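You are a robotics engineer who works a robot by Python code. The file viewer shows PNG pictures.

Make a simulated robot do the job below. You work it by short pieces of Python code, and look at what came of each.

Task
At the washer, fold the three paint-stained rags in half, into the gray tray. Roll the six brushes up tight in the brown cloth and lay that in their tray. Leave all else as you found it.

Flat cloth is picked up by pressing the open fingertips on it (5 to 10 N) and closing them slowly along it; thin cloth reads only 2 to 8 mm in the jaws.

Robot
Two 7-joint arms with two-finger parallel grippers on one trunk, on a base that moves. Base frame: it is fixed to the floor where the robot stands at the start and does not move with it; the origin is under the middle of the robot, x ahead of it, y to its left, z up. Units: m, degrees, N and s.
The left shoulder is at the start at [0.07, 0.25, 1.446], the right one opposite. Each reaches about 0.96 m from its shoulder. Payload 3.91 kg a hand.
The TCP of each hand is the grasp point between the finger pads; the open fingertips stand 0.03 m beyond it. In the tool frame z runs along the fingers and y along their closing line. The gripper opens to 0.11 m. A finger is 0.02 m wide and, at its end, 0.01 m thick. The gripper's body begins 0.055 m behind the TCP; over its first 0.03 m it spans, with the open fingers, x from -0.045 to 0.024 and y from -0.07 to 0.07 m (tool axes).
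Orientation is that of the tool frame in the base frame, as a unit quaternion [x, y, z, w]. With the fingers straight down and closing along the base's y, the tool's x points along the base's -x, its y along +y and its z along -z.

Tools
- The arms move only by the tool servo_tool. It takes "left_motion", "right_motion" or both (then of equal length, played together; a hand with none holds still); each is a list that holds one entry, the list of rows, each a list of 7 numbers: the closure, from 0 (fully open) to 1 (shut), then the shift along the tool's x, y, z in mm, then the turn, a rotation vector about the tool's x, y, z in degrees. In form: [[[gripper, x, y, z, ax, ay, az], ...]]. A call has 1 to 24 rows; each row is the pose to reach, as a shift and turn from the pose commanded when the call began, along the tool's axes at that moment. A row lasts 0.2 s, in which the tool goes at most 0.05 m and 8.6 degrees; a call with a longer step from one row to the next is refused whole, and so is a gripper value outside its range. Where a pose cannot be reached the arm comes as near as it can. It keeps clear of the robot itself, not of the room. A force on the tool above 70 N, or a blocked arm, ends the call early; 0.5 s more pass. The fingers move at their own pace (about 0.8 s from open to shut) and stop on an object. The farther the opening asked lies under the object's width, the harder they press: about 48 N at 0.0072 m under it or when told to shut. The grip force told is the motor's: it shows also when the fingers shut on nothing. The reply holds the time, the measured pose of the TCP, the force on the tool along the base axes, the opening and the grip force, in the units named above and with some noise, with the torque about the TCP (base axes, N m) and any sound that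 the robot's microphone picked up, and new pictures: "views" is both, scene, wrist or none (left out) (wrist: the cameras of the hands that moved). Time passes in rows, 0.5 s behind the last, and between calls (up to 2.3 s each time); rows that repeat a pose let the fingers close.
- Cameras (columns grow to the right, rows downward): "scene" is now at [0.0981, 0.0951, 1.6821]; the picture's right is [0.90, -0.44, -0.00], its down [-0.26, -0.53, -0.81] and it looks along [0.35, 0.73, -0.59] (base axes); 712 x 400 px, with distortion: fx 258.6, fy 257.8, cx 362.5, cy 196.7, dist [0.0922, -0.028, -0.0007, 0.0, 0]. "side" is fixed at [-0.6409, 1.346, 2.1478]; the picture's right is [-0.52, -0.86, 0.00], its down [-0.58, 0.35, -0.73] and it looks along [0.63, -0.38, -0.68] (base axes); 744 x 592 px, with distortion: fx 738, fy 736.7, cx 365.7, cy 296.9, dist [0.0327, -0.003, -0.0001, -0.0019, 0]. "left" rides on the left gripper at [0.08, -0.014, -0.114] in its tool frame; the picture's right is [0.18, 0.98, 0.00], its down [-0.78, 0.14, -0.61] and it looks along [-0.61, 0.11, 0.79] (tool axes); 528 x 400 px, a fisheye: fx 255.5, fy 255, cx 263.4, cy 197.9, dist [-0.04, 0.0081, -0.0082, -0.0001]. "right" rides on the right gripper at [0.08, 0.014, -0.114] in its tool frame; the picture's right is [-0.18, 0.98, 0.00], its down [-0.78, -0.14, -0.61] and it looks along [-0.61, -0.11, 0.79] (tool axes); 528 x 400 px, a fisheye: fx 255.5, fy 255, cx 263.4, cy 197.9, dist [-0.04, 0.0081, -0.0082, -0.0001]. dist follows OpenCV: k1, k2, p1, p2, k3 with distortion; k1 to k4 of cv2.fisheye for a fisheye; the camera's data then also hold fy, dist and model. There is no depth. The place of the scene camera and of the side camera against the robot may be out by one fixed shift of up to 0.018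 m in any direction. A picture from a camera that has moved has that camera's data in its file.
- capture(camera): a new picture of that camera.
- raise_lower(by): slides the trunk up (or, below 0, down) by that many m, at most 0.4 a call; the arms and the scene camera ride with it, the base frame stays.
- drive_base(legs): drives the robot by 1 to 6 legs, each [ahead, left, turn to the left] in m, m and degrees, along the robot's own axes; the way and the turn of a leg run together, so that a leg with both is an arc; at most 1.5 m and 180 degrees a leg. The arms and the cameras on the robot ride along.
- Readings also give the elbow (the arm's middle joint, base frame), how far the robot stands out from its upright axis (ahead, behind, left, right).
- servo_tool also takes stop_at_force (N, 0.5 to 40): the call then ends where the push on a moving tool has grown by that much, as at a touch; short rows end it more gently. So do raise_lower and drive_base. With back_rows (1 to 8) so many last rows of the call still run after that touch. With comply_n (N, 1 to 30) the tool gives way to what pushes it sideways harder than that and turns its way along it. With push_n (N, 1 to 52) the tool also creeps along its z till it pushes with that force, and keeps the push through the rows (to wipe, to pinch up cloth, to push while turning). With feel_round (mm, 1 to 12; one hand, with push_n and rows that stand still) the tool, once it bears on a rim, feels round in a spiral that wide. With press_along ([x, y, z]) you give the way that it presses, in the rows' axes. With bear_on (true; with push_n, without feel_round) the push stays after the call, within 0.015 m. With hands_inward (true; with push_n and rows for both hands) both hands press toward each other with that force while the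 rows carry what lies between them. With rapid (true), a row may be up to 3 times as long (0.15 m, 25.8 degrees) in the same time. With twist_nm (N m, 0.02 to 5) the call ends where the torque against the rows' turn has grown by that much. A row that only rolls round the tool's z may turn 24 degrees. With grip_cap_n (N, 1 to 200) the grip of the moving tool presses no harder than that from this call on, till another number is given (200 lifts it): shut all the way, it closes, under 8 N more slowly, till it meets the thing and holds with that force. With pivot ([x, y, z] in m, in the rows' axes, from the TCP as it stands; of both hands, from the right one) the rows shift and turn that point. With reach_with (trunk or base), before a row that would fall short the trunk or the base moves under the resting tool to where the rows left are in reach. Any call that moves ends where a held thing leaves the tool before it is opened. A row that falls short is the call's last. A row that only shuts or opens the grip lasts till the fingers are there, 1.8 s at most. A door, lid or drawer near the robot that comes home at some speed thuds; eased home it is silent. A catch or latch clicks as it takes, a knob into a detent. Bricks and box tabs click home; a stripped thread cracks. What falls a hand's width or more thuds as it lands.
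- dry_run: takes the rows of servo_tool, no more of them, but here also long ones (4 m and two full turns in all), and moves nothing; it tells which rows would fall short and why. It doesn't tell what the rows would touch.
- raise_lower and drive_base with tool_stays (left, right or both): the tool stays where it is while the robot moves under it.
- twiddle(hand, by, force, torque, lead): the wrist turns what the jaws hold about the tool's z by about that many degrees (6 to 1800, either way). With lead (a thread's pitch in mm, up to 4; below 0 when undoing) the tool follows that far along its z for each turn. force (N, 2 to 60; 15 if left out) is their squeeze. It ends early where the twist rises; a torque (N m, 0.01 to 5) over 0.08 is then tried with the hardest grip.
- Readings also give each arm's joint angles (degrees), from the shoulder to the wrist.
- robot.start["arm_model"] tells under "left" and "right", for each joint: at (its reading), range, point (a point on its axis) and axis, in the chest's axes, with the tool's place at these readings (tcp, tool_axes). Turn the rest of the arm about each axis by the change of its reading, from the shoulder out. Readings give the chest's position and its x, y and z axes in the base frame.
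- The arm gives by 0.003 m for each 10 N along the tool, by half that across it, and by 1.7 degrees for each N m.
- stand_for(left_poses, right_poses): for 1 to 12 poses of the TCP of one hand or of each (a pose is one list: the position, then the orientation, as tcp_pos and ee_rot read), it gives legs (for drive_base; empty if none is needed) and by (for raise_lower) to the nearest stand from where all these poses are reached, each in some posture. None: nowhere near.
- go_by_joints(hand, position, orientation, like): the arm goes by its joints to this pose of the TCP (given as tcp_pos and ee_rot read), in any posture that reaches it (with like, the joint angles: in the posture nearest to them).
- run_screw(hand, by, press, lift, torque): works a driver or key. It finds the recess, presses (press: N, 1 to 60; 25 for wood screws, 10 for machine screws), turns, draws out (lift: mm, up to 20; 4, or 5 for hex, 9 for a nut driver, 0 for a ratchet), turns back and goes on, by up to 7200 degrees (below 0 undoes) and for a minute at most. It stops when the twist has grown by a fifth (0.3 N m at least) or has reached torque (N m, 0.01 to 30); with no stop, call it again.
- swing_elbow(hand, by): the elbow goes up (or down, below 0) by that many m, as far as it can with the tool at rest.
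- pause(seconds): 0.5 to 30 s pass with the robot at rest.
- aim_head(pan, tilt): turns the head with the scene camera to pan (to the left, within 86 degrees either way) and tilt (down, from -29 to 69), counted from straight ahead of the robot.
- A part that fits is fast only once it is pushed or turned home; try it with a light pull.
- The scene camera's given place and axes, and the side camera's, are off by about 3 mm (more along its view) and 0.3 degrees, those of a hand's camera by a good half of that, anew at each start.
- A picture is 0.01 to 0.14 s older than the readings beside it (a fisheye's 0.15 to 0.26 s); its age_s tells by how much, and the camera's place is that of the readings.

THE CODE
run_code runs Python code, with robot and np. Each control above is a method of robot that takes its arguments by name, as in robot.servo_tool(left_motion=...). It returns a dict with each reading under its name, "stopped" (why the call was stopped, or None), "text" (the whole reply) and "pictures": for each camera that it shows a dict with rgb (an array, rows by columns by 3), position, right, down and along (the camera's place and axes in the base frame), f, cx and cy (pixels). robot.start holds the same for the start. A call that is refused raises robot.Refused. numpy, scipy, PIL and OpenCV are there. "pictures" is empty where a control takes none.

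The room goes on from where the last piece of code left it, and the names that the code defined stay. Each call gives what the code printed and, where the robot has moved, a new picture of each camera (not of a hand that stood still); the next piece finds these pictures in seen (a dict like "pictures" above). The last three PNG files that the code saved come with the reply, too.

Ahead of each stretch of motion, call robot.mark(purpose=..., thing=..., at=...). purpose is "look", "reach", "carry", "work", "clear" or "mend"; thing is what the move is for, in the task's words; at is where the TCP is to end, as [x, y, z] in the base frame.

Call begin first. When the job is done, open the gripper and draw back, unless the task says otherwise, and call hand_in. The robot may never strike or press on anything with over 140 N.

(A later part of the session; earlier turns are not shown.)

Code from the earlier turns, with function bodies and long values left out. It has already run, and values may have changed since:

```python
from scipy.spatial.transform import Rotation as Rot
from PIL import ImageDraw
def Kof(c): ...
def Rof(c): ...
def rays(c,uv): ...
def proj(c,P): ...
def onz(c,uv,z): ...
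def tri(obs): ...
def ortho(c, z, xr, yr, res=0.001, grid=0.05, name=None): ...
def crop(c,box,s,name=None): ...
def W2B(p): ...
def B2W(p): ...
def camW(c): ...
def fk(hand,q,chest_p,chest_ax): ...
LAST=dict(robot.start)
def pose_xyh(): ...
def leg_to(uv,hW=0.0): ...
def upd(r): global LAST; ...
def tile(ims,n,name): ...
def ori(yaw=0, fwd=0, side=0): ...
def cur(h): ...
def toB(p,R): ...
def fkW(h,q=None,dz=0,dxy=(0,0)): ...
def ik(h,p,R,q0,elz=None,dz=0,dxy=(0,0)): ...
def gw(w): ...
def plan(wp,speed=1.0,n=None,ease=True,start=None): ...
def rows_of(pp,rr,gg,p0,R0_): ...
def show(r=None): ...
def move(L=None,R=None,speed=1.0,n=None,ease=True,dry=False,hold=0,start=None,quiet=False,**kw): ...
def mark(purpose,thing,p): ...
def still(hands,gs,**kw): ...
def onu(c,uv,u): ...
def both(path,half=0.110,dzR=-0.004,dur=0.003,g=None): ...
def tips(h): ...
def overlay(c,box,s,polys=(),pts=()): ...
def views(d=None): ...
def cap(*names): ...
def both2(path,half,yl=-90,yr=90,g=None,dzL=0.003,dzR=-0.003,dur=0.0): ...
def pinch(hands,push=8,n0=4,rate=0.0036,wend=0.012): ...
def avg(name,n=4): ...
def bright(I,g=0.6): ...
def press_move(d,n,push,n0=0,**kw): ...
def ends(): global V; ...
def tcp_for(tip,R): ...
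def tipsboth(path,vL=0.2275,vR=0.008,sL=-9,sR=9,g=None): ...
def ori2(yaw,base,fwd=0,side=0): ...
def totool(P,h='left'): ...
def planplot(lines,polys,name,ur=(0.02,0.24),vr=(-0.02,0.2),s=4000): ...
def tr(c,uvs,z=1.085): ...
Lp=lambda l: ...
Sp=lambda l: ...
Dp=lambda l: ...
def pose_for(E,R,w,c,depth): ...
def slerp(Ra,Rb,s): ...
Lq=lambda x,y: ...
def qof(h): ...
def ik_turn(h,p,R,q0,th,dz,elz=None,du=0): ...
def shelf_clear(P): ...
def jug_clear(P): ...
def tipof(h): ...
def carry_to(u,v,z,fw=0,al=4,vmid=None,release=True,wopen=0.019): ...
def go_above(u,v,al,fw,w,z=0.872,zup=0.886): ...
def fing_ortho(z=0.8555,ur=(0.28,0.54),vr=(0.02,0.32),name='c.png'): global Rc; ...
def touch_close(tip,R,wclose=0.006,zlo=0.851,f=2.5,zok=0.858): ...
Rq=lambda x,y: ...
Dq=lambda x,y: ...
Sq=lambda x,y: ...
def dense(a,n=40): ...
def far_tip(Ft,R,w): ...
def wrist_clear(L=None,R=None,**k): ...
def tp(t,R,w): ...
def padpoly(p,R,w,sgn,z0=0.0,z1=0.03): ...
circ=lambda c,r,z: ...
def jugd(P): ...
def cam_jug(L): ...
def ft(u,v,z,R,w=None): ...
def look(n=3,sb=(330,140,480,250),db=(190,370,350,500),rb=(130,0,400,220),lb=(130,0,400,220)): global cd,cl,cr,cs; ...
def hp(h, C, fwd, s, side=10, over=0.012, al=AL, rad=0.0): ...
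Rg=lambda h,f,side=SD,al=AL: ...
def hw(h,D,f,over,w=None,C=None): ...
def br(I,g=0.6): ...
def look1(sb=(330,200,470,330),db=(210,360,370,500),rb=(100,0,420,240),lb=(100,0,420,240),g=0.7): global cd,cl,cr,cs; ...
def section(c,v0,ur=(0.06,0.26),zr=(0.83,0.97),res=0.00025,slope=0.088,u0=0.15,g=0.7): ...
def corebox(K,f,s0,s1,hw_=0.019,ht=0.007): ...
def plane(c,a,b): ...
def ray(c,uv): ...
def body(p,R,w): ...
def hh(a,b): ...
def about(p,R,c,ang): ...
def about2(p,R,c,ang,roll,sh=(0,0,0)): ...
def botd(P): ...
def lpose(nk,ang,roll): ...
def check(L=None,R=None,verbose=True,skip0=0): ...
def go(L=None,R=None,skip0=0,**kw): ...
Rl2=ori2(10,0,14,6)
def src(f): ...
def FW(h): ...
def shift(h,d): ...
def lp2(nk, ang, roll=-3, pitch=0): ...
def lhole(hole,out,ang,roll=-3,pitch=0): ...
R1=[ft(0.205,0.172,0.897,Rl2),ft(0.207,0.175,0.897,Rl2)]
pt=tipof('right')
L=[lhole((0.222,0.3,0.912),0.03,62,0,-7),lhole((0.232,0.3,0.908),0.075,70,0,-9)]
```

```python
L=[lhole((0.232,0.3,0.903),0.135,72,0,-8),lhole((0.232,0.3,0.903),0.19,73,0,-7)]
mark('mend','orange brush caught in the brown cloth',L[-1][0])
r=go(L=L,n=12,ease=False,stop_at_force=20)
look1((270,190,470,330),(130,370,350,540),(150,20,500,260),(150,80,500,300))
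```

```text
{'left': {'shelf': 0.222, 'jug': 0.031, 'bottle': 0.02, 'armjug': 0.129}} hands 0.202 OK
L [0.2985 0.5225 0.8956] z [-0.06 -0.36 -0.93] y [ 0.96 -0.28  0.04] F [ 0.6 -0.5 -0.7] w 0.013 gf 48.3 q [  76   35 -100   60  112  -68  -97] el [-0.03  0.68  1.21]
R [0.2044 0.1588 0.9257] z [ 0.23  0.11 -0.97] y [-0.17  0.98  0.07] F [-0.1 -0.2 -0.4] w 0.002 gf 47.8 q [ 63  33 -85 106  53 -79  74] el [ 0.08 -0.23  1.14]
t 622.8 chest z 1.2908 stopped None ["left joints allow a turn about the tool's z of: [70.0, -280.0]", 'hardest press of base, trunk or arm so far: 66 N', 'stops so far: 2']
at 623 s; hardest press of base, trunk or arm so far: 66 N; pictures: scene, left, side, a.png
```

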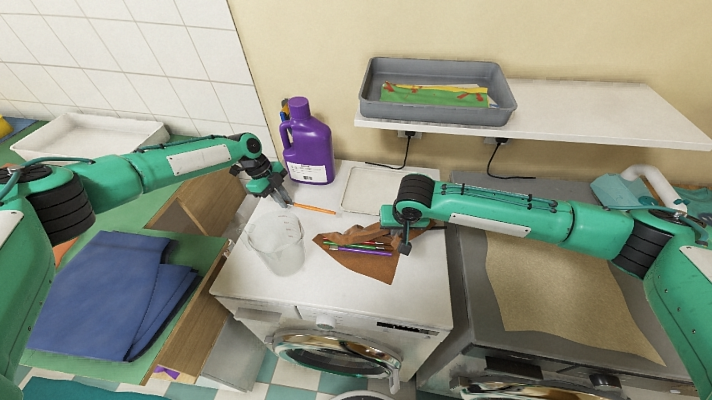

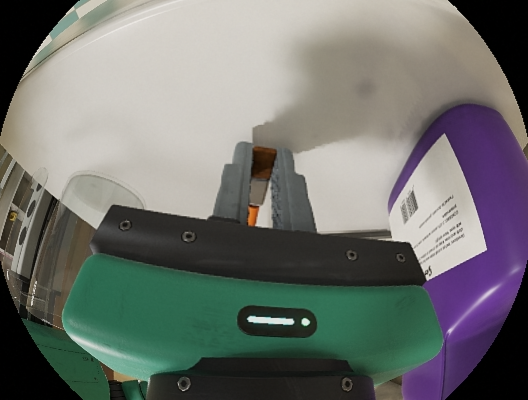

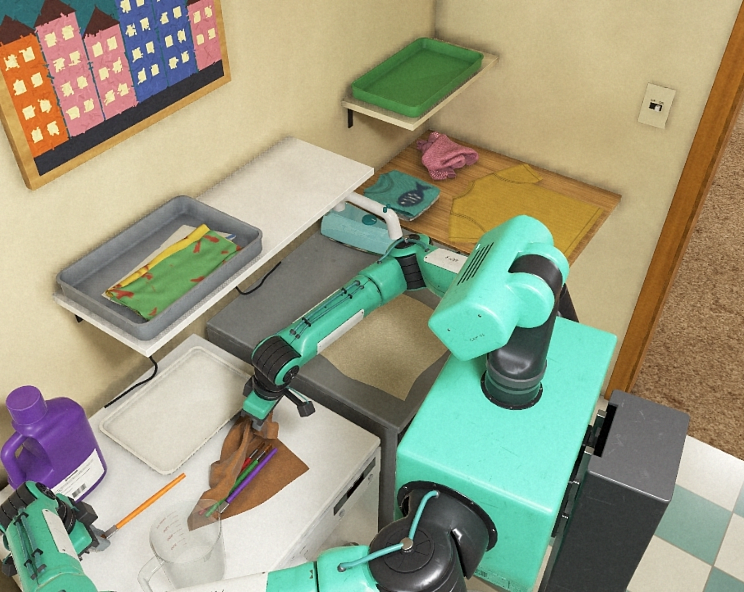

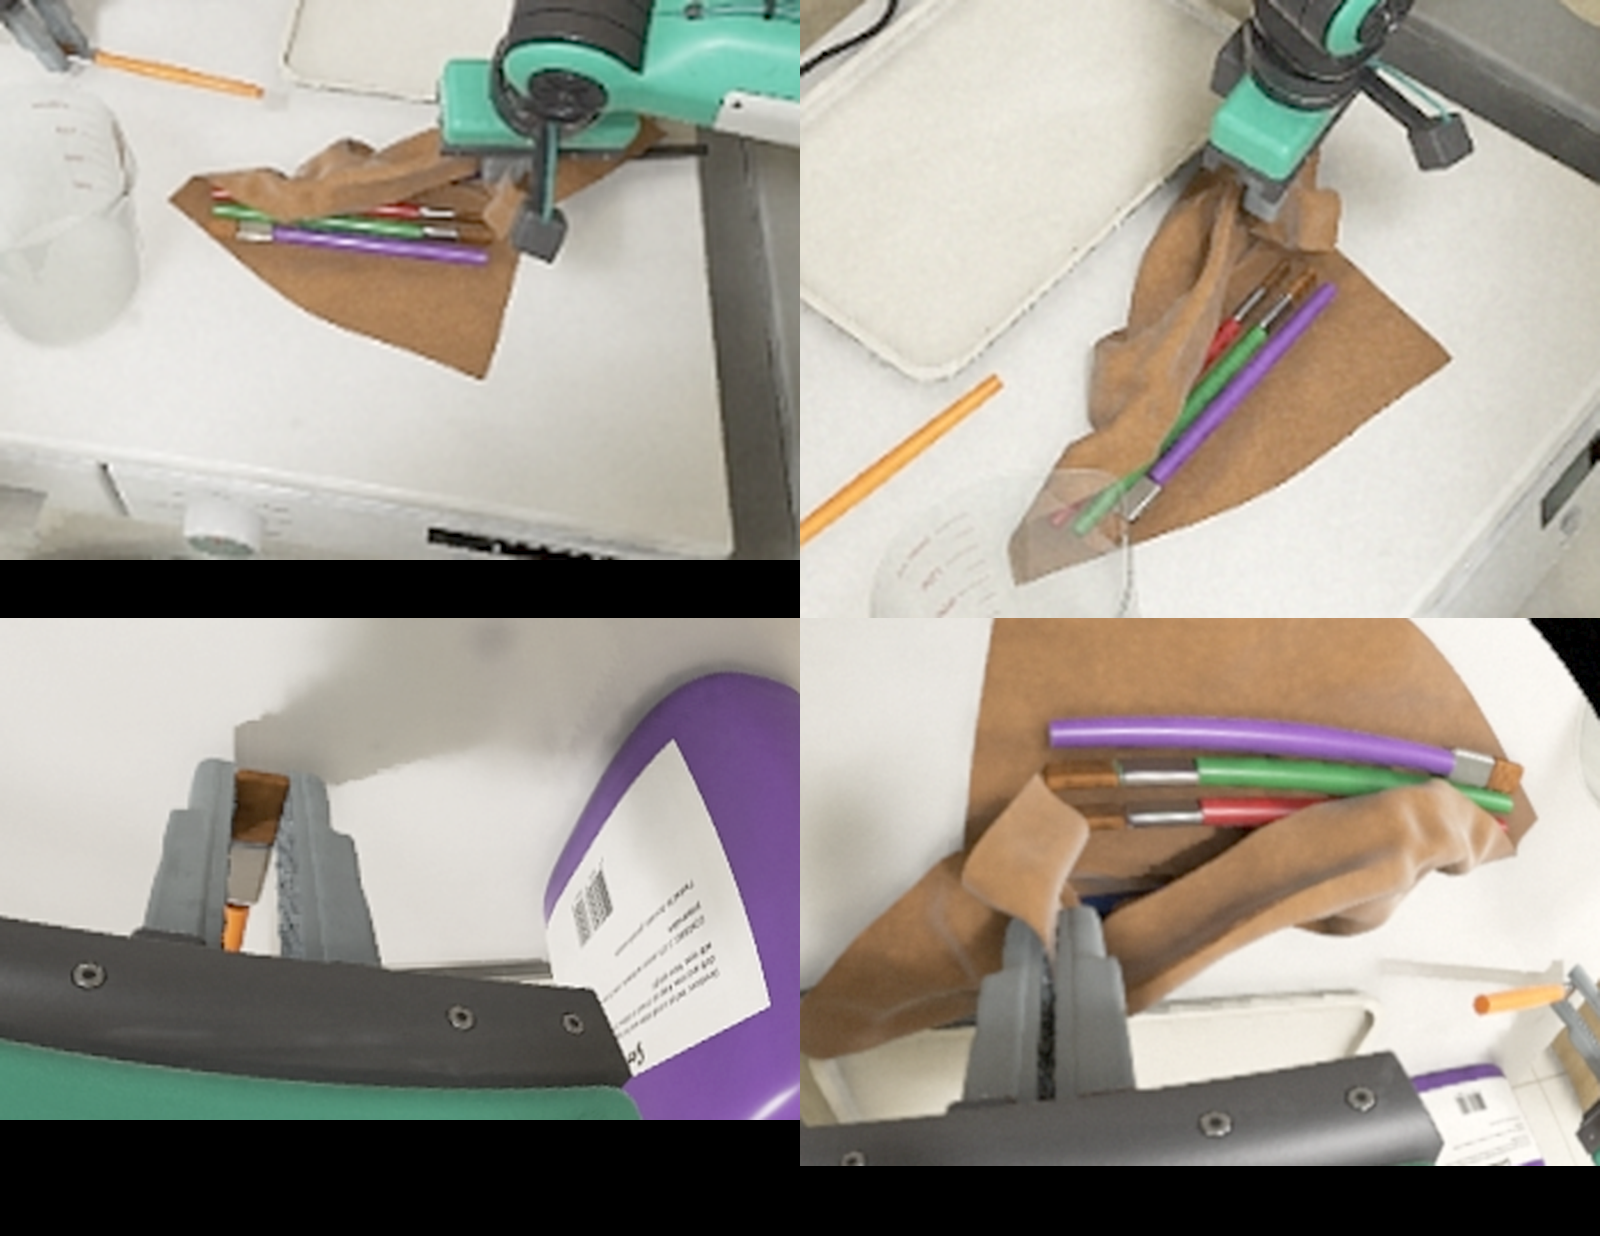

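```python
cs=avg('scene',3); cd=avg('side',3); cr=avg('right',2)
print('orange end',tri([(cs,(335.7,213)),(cd,(185,476))]),'neck',tri([(cs,(294,204.5)),(cd,(117,527))]), tipof('left'))
o1=br(ortho(cs,0.862,(0.0,0.36),(-0.05,0.45),0.0005,0.05),0.7); o2=br(ortho(cd,0.862,(0.0,0.36),(-0.05,0.45),0.0005,0.05),0.7); o3=br(ortho(cr,0.862,(0.0,0.36),(-0.05,0.45),0.0005,0.05),0.7)
tile([o1,o2,o3,br(crop(cr,(60,20,500,260),2.2),0.7)],2,'a.png')
```

```text
orange end (array([0.2512, 0.3398, 0.9069]), [0.0011, 0.0011]) neck (array([0.2889, 0.4821, 0.8814]), [0.0012, 0.0012]) [0.2965 0.5115 0.8677]
at 623 s; hardest press of base, trunk or arm so far: 66 N; pictures: a.png
```

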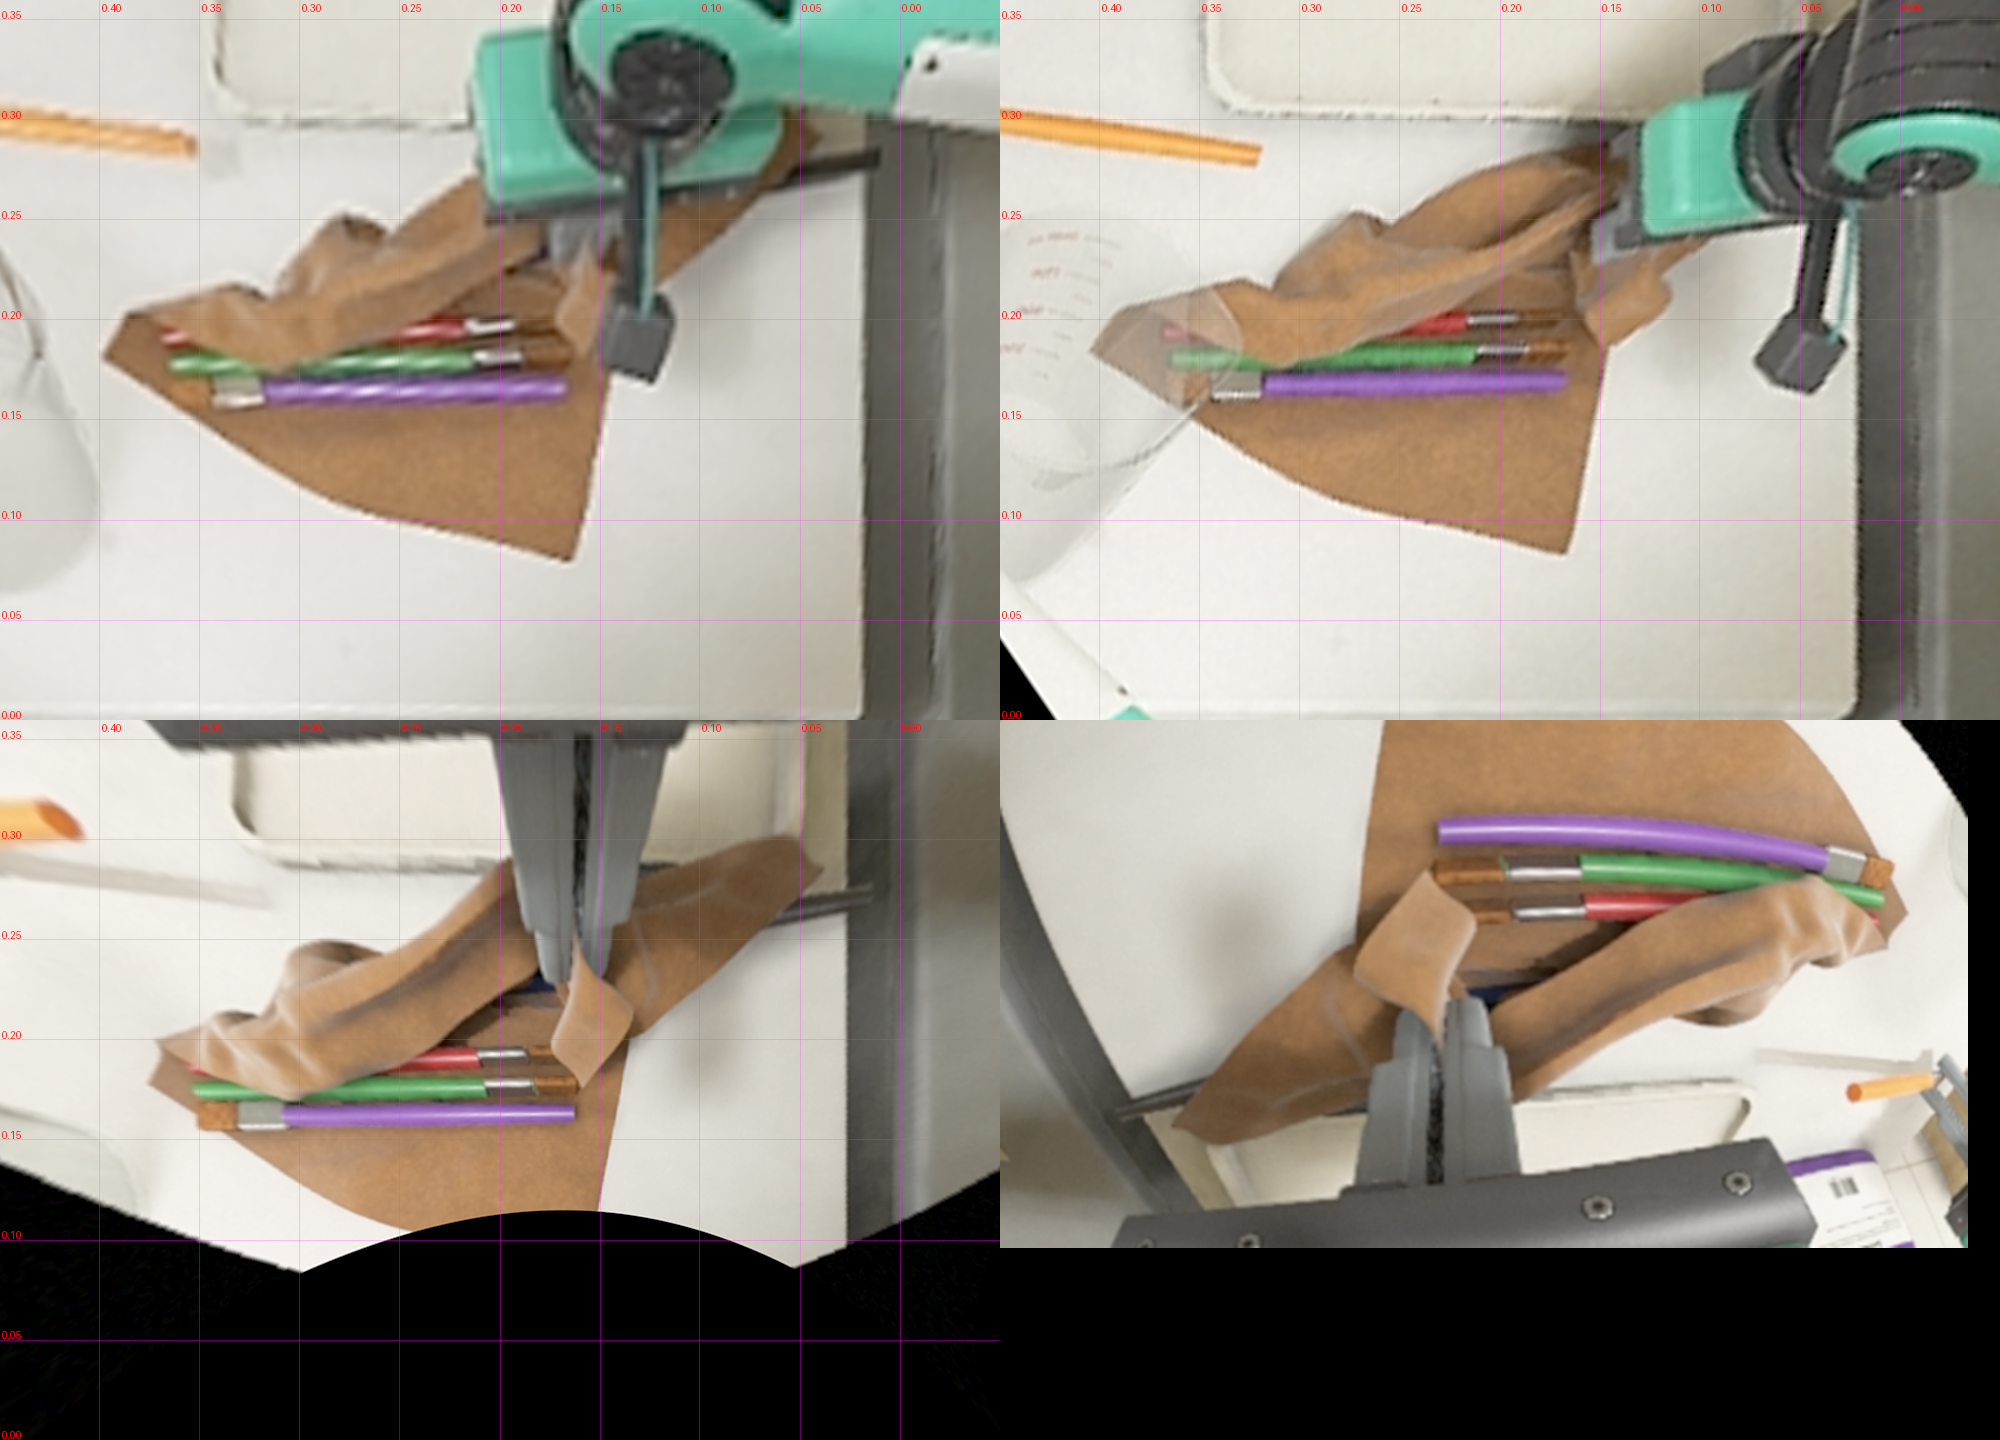

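```python
pL,RL=cur('left'); tL=tipof('left')
ax=np.array([np.sin(np.radians(75)),-np.cos(np.radians(75)),0]); Rd=Rot.from_rotvec(ax*np.radians(8))*RL
print(Rd.as_matrix().round(2))
L=[tp((0.288,0.511,0.8575),Rd,None)]
mark('mend','orange brush, set down to free the hand',L[-1][0])
r=go(L=L,n=4,ease=False,stop_at_force=6,quiet=True)
print(tipof('left'))
r=still(['left'],[gw(0.032)])
Rr3=ori2(10,0,14,24); Rl3=ori2(6,-90,10,-26)
L=[tp((0.288,0.49,0.905),Rd,0.032),tp((0.265,0.39,0.965),slerp(Rd,Rl3,0.5),0.035),tp((0.222,0.275,0.965),Rl3,0.035)]
R=[ft(0.211,0.163,0.903,slerp(Rl2,Rr3,0.2)),ft(0.211,0.168,0.918,slerp(Rl2,Rr3,0.6)),ft(0.211,0.172,0.928,Rr3)]
mark('mend','left edge of the brown cloth',L[-1][0])
r=go(L=L,R=R,speed=0.9)
look1((290,190,470,330),(170,370,350,540),(150,20,500,260),(100,20,450,260))
```

```text
[[ 0.29  0.96 -0.03]
 [ 0.93 -0.28 -0.24]
 [-0.23  0.04 -0.97]]
{'left': {'shelf': 0.279, 'jug': 0.063, 'bottle': 0.027, 'armjug': 0.131}} hands 0.274 OK
[0.2881 0.5115 0.8578]
L [0.2894 0.518  0.8867] z [-0.03 -0.24 -0.97] y [ 0.96 -0.28  0.04] F [ 0.4 -0.1 -0.4] w 0.0322 gf 0.1 q [  79   36 -105   67  105  -63  -88] el [-0.03  0.68  1.22]
R [0.2044 0.1587 0.9257] z [ 0.23  0.11 -0.97] y [-0.17  0.98  0.07] F [-0.3 -0.2 -0.3] w 0.002 gf 47.8 q [ 63  33 -85 107  54 -79  74] el [ 0.08 -0.23  1.14]
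t 624.7 chest z 1.2897 stopped None ["left joints allow a turn about the tool's z of: [80.0, -270.0]", 'hardest press of base, trunk or arm so far: 66 N', 'stops so far: 2']
{'left': {'shelf': 0.127, 'jug': 0.022, 'bottle': 0.033, 'armjug': 0.151}, 'right': {'shelf': 0.155, 'jug': 0.16, 'bottle': 0.254, 'armjug': 0.278}} hands 0.071 OK
L [0.2158 0.2873 0.9923] z [ 0.19 -0.42 -0.89] y [0.98 0.1  0.17] F [ 0.6  0.3 -0.8] w 0.0351 gf 0.0 q [  88   33 -106  102   86  -46  -25] el [-0.01  0.67  1.27]
R [0.2071 0.1583 0.955 ] z [ 0.15  0.44 -0.89] y [-0.26  0.88  0.39] F [-0.4 -0.1 -0.5] w 0.002 gf 47.9 q [ 60  40 -77 109  64 -62  61] el [ 0.05 -0.28  1.13]
t 627.1 chest z 1.2889 stopped None ["left joints allow a turn about the tool's z of: [140.0, -200.0]", "right joints allow a turn about the tool's z of: [160.0, -260.0]", 'hardest press of base, trunk or arm so far: 66 N', 'stops so far: 2']
at 627 s; hardest press of base, trunk or arm so far: 66 N; pictures: scene, right, left, side, a.png
```

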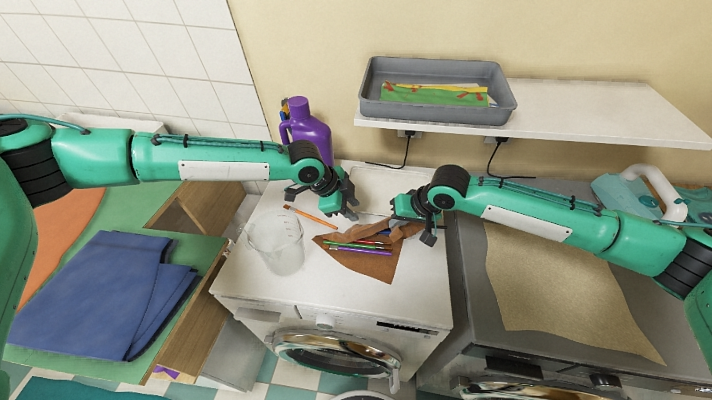

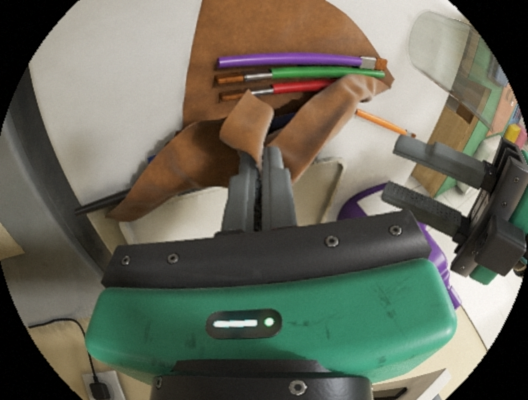

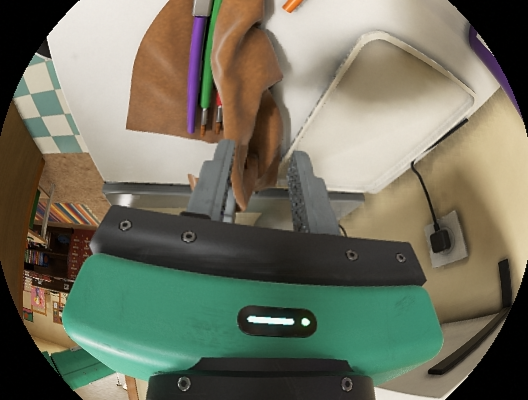

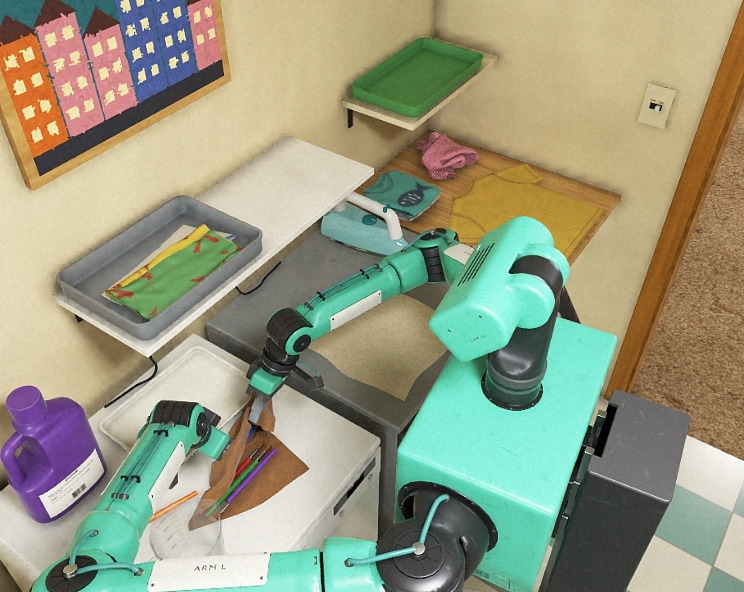

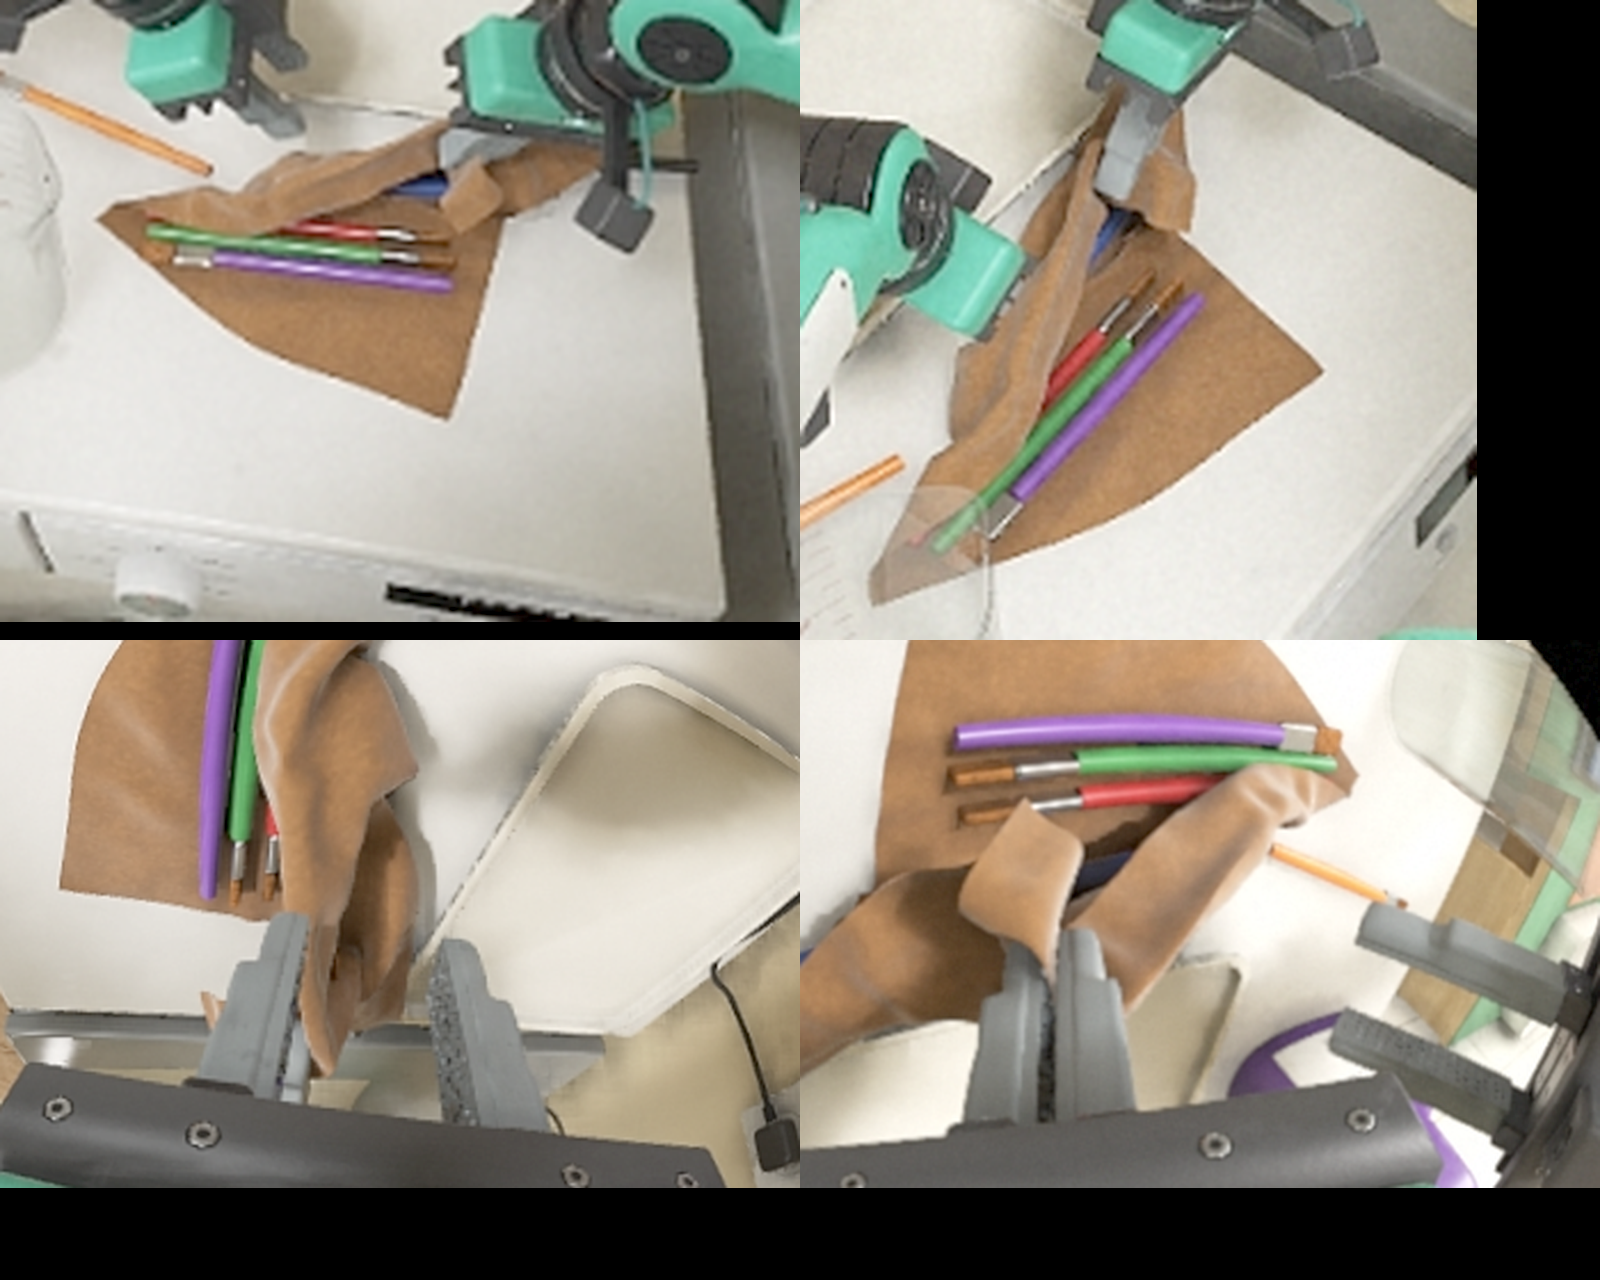

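```python
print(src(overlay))
cs=avg('scene',3); cd=avg('side',3); cr=avg('right',2); cl=avg('left',2)
def gridcrop(c,b,s,step=10):
    I=br(crop(c,b,s),0.7); D=ImageDraw.Draw(I,'RGBA')
    for x in range(int(np.ceil(b[0]/step))*step,b[2],step):
        X=(x+0.5-b[0])*s; D.line([(X,0),(X,I.height)],fill=(0,0,255,50)); D.text((X+2,2),str(x),fill=(0,0,255,255))
    for y in range(int(np.ceil(b[1]/step))*step,b[3],step):
        Y=(y+0.5-b[1])*s; D.line([(0,Y),(I.width,Y)],fill=(0,0,255,50)); D.text((2,Y+2),str(y),fill=(0,0,255,255))
    return I
tile([gridcrop(cs,(335,205,415,260),11),gridcrop(cd,(200,400,290,485),9),gridcrop(cl,(190,60,320,220),5,20),gridcrop(cr,(200,60,380,200),5,20)],2,'a.png')
```

```text
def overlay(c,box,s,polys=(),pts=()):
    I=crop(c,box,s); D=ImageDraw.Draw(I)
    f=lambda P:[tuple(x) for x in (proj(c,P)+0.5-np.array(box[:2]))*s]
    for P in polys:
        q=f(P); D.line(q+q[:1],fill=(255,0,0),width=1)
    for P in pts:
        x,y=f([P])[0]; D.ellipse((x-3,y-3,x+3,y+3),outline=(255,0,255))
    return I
at 627 s; hardest press of base, trunk or arm so far: 66 N; pictures: a.png
```

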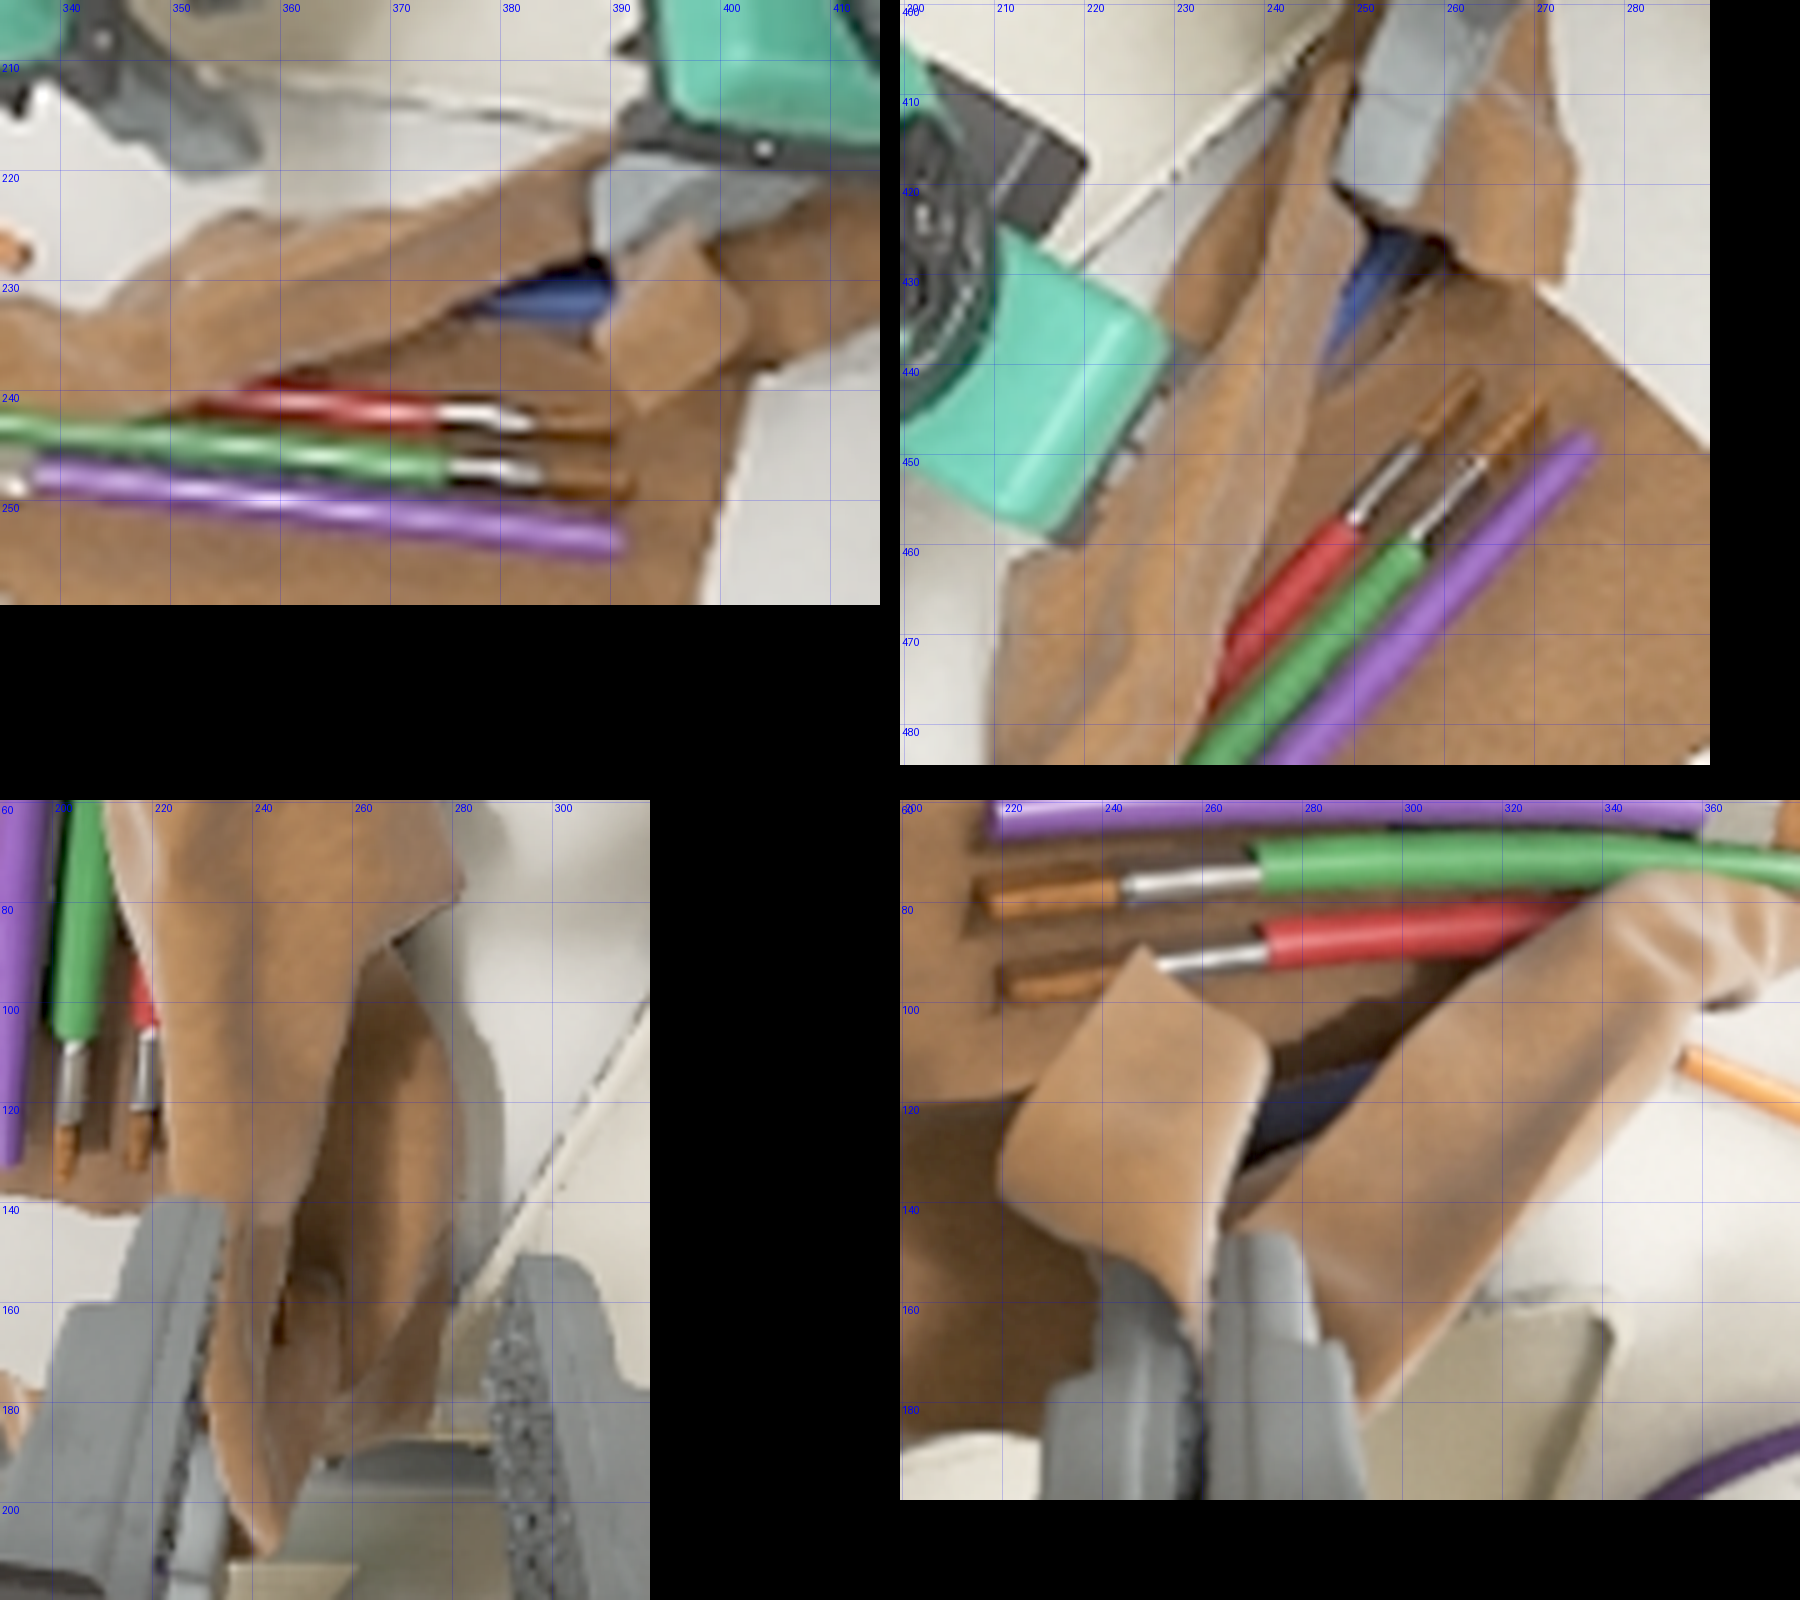

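```python
def curve(ca,A,cb,B,n=60):
    B=np.array(B,float); t=np.linspace(0,len(B)-1,n); Bi=np.c_[np.interp(t,range(len(B)),B[:,0]),np.interp(t,range(len(B)),B[:,1])]
    out=[]
    for a in A:
        best=min((tri([(ca,a),(cb,tuple(b))]) for b in Bi),key=lambda x:x[1][0]); out.append(best); print(a,best)
    return out
print('far'); _=curve(cr,[(295,178),(305,165),(322,143),(338,122),(352,106)],cl,[(243,208),(244,170),(248,145),(255,118),(261,95),(265,80)])
print('near'); _=curve(cr,[(285,126),(300,108),(320,91),(340,77)],cl,[(232,190),(229,165),(224,138),(222,110),(217,85),(211,62)])
print('far s/d'); _=curve(cs,[(388,217),(380,220.5),(372,224),(365,226)],cd,[(247,406),(243,415),(240,428),(235,440),(229,453)])
print('near s/d'); _=curve(cs,[(386,228.5),(375,233),(365,236.5),(355,239.5)],cd,[(251,425),(247,437),(243,450),(237,466),(232,482)])
print(tipof('right'))
```

```text
far
(295, 178) (array([0.2253, 0.1919, 0.9376]), [0.0004, 0.0004])
(305, 165) (array([0.2233, 0.2044, 0.9304]), [0.0001, 0.0001])
(322, 143) (array([0.2248, 0.2364, 0.9084]), [0.0002, 0.0002])
(338, 122) (array([0.2265, 0.2765, 0.8822]), [0.0024, 0.0024])
(352, 106) (array([0.2152, 0.2851, 0.8888]), [0.0115, 0.0115])
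near
(285, 126) (array([0.2064, 0.2011, 0.9019]), [0.0, 0.0])
(300, 108) (array([0.2007, 0.2229, 0.887 ]), [0.0001, 0.0001])
(320, 91) (array([0.192 , 0.2511, 0.8742]), [0.0002, 0.0002])
(340, 77) (array([0.1812, 0.2779, 0.8675]), [0.0006, 0.0006])
far s/d
(388, 217) (array([0.235 , 0.1865, 0.9365]), [0.0, 0.0])
(380, 220.5) (array([0.2252, 0.2073, 0.9291]), [0.0002, 0.0002])
(372, 224) (array([0.2222, 0.2286, 0.9133]), [0.0002, 0.0002])
(365, 226) (array([0.2179, 0.2477, 0.9059]), [0.0002, 0.0002])
near s/d
(386, 228.5) (array([0.2215, 0.1885, 0.9003]), [0.0001, 0.0001])
(375, 233) (array([0.2114, 0.2181, 0.8859]), [0.0001, 0.0001])
(365, 236.5) (array([0.2017, 0.2454, 0.8775]), [0.0002, 0.0002])
(355, 239.5) (array([0.1891, 0.2723, 0.8755]), [0.0002, 0.0002])
[0.2116 0.1715 0.9284]
at 627 s; hardest press of base, trunk or arm so far: 66 N; pictures: none, as the robot has not moved
```

```python
L=[tp((0.2175,0.248,0.925),Rl3,0.032),tp((0.2175,0.229,0.892),Rl3,0.032)]
mark('mend','left edge of the brown cloth',L[-1][0])
r=go(L=L,speed=0.7,quiet=True)
r=still(['left'],[1.0])
if LAST['left_grip_force']<8: upd(robot.pause(seconds=0.5)); show()
look1((320,195,460,290),(190,380,330,510),(150,20,400,220),(150,20,420,220))
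```

```text
{'left': {'shelf': 0.141, 'jug': 0.0, 'bottle': 0.141, 'armjug': 0.103}} hands 0.043 NOT OK
Traceback (most recent call last):
  File "code216", line 4, in <module>
    r=go(L=L,speed=0.7,quiet=True)
  File "code192", line 22, in go
    if not check(L,R,skip0=skip0): raise RuntimeError('clearance')
                                   ^^^^^^^^^^^^^^^^^^^^^^^^^^^^^^^
RuntimeError: clearance
at 627 s; hardest press of base, trunk or arm so far: 66 N; pictures: none, as the robot has not moved
```

```python
for yaw in (6,-8,-16):
  for fw in (10,0):
    for sd in (-26,-14):
        Rt=ori2(yaw,-90,fw,sd); L=[tp((0.2175,0.245,0.925),Rt,0.032),tp((0.2175,0.229,0.892),Rt,0.032)]
        print(yaw,fw,sd,end=' '); check(L,None)
```

```text
6 10 -26 {'left': {'shelf': 0.14, 'jug': 0.0, 'bottle': 0.142, 'armjug': 0.103}} hands 0.043 NOT OK
6 10 -14 {'left': {'shelf': 0.135, 'jug': 0.008, 'bottle': 0.143, 'armjug': 0.14}} hands 0.017 NOT OK
6 0 -26 {'left': {'shelf': 0.135, 'jug': 0.008, 'bottle': 0.133, 'armjug': 0.116}} hands 0.043 NOT OK
6 0 -14 {'left': {'shelf': 0.126, 'jug': 0.025, 'bottle': 0.136, 'armjug': 0.149}} hands 0.017 OK
-8 10 -26 {'left': {'shelf': 0.132, 'jug': 0.022, 'bottle': 0.135, 'armjug': 0.106}} hands 0.043 OK
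-8 10 -14 {'left': {'shelf': 0.13, 'jug': 0.036, 'bottle': 0.138, 'armjug': 0.136}} hands 0.017 OK
-8 0 -26 {'left': {'shelf': 0.118, 'jug': 0.032, 'bottle': 0.123, 'armjug': 0.12}} hands 0.046 OK
-8 0 -14 {'left': {'shelf': 0.111, 'jug': 0.039, 'bottle': 0.131, 'armjug': 0.147}} hands 0.022 OK
-16 10 -26 {'left': {'shelf': 0.128, 'jug': 0.03, 'bottle': 0.122, 'armjug': 0.11}} hands 0.043 OK
-16 10 -14 {'left': {'shelf': 0.128, 'jug': 0.036, 'bottle': 0.134, 'armjug': 0.135}} hands 0.017 OK
-16 0 -26 {'left': {'shelf': 0.104, 'jug': 0.034, 'bottle': 0.106, 'armjug': 0.126}} hands 0.046 OK
-16 0 -14 {'left': {'shelf': 0.1, 'jug': 0.039, 'bottle': 0.113, 'armjug': 0.151}} hands 0.025 OK
at 627 s; hardest press of base, trunk or arm so far: 66 N; pictures: none, as the robot has not moved
```

```python
Rl3=ori2(-8,-90,4,-22)
L=[tp((0.2175,0.245,0.925),Rl3,0.032),tp((0.2175,0.229,0.892),Rl3,0.032)]
mark('mend','left edge of the brown cloth',L[-1][0])
r=go(L=L,speed=0.7,quiet=True)
r=still(['left'],[1.0])
if LAST['left_grip_force']<8: upd(robot.pause(seconds=0.5)); show()
look1((320,195,460,290),(190,380,330,510),(150,20,400,220),(150,20,420,220))
```

```text
{'left': {'shelf': 0.128, 'jug': 0.032, 'bottle': 0.132, 'armjug': 0.126}} hands 0.039 OK
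L [0.2181 0.2414 0.9196] z [ 0.01 -0.38 -0.93] y [ 0.99 -0.14  0.07] F [ 0.4 -0.3 -0.4] w 0.0023 gf 48.1 q [  82   22 -108   89   95  -50  -44] el [0.03 0.61 1.23]
R [0.2072 0.158  0.955 ] z [ 0.15  0.44 -0.89] y [-0.26  0.88  0.39] F [-0.1 -0.1 -0.5] w 0.002 gf 49.0 q [ 60  40 -77 109  64 -62  61] el [ 0.05 -0.28  1.13]
t 630.5 chest z 1.2899 stopped None ["left joints allow a turn about the tool's z of: [120.0, -220.0]", 'hardest press of base, trunk or arm so far: 66 N', 'stops so far: 2']
at 631 s; hardest press of base, trunk or arm so far: 66 N; pictures: scene, left, side, a.png
```

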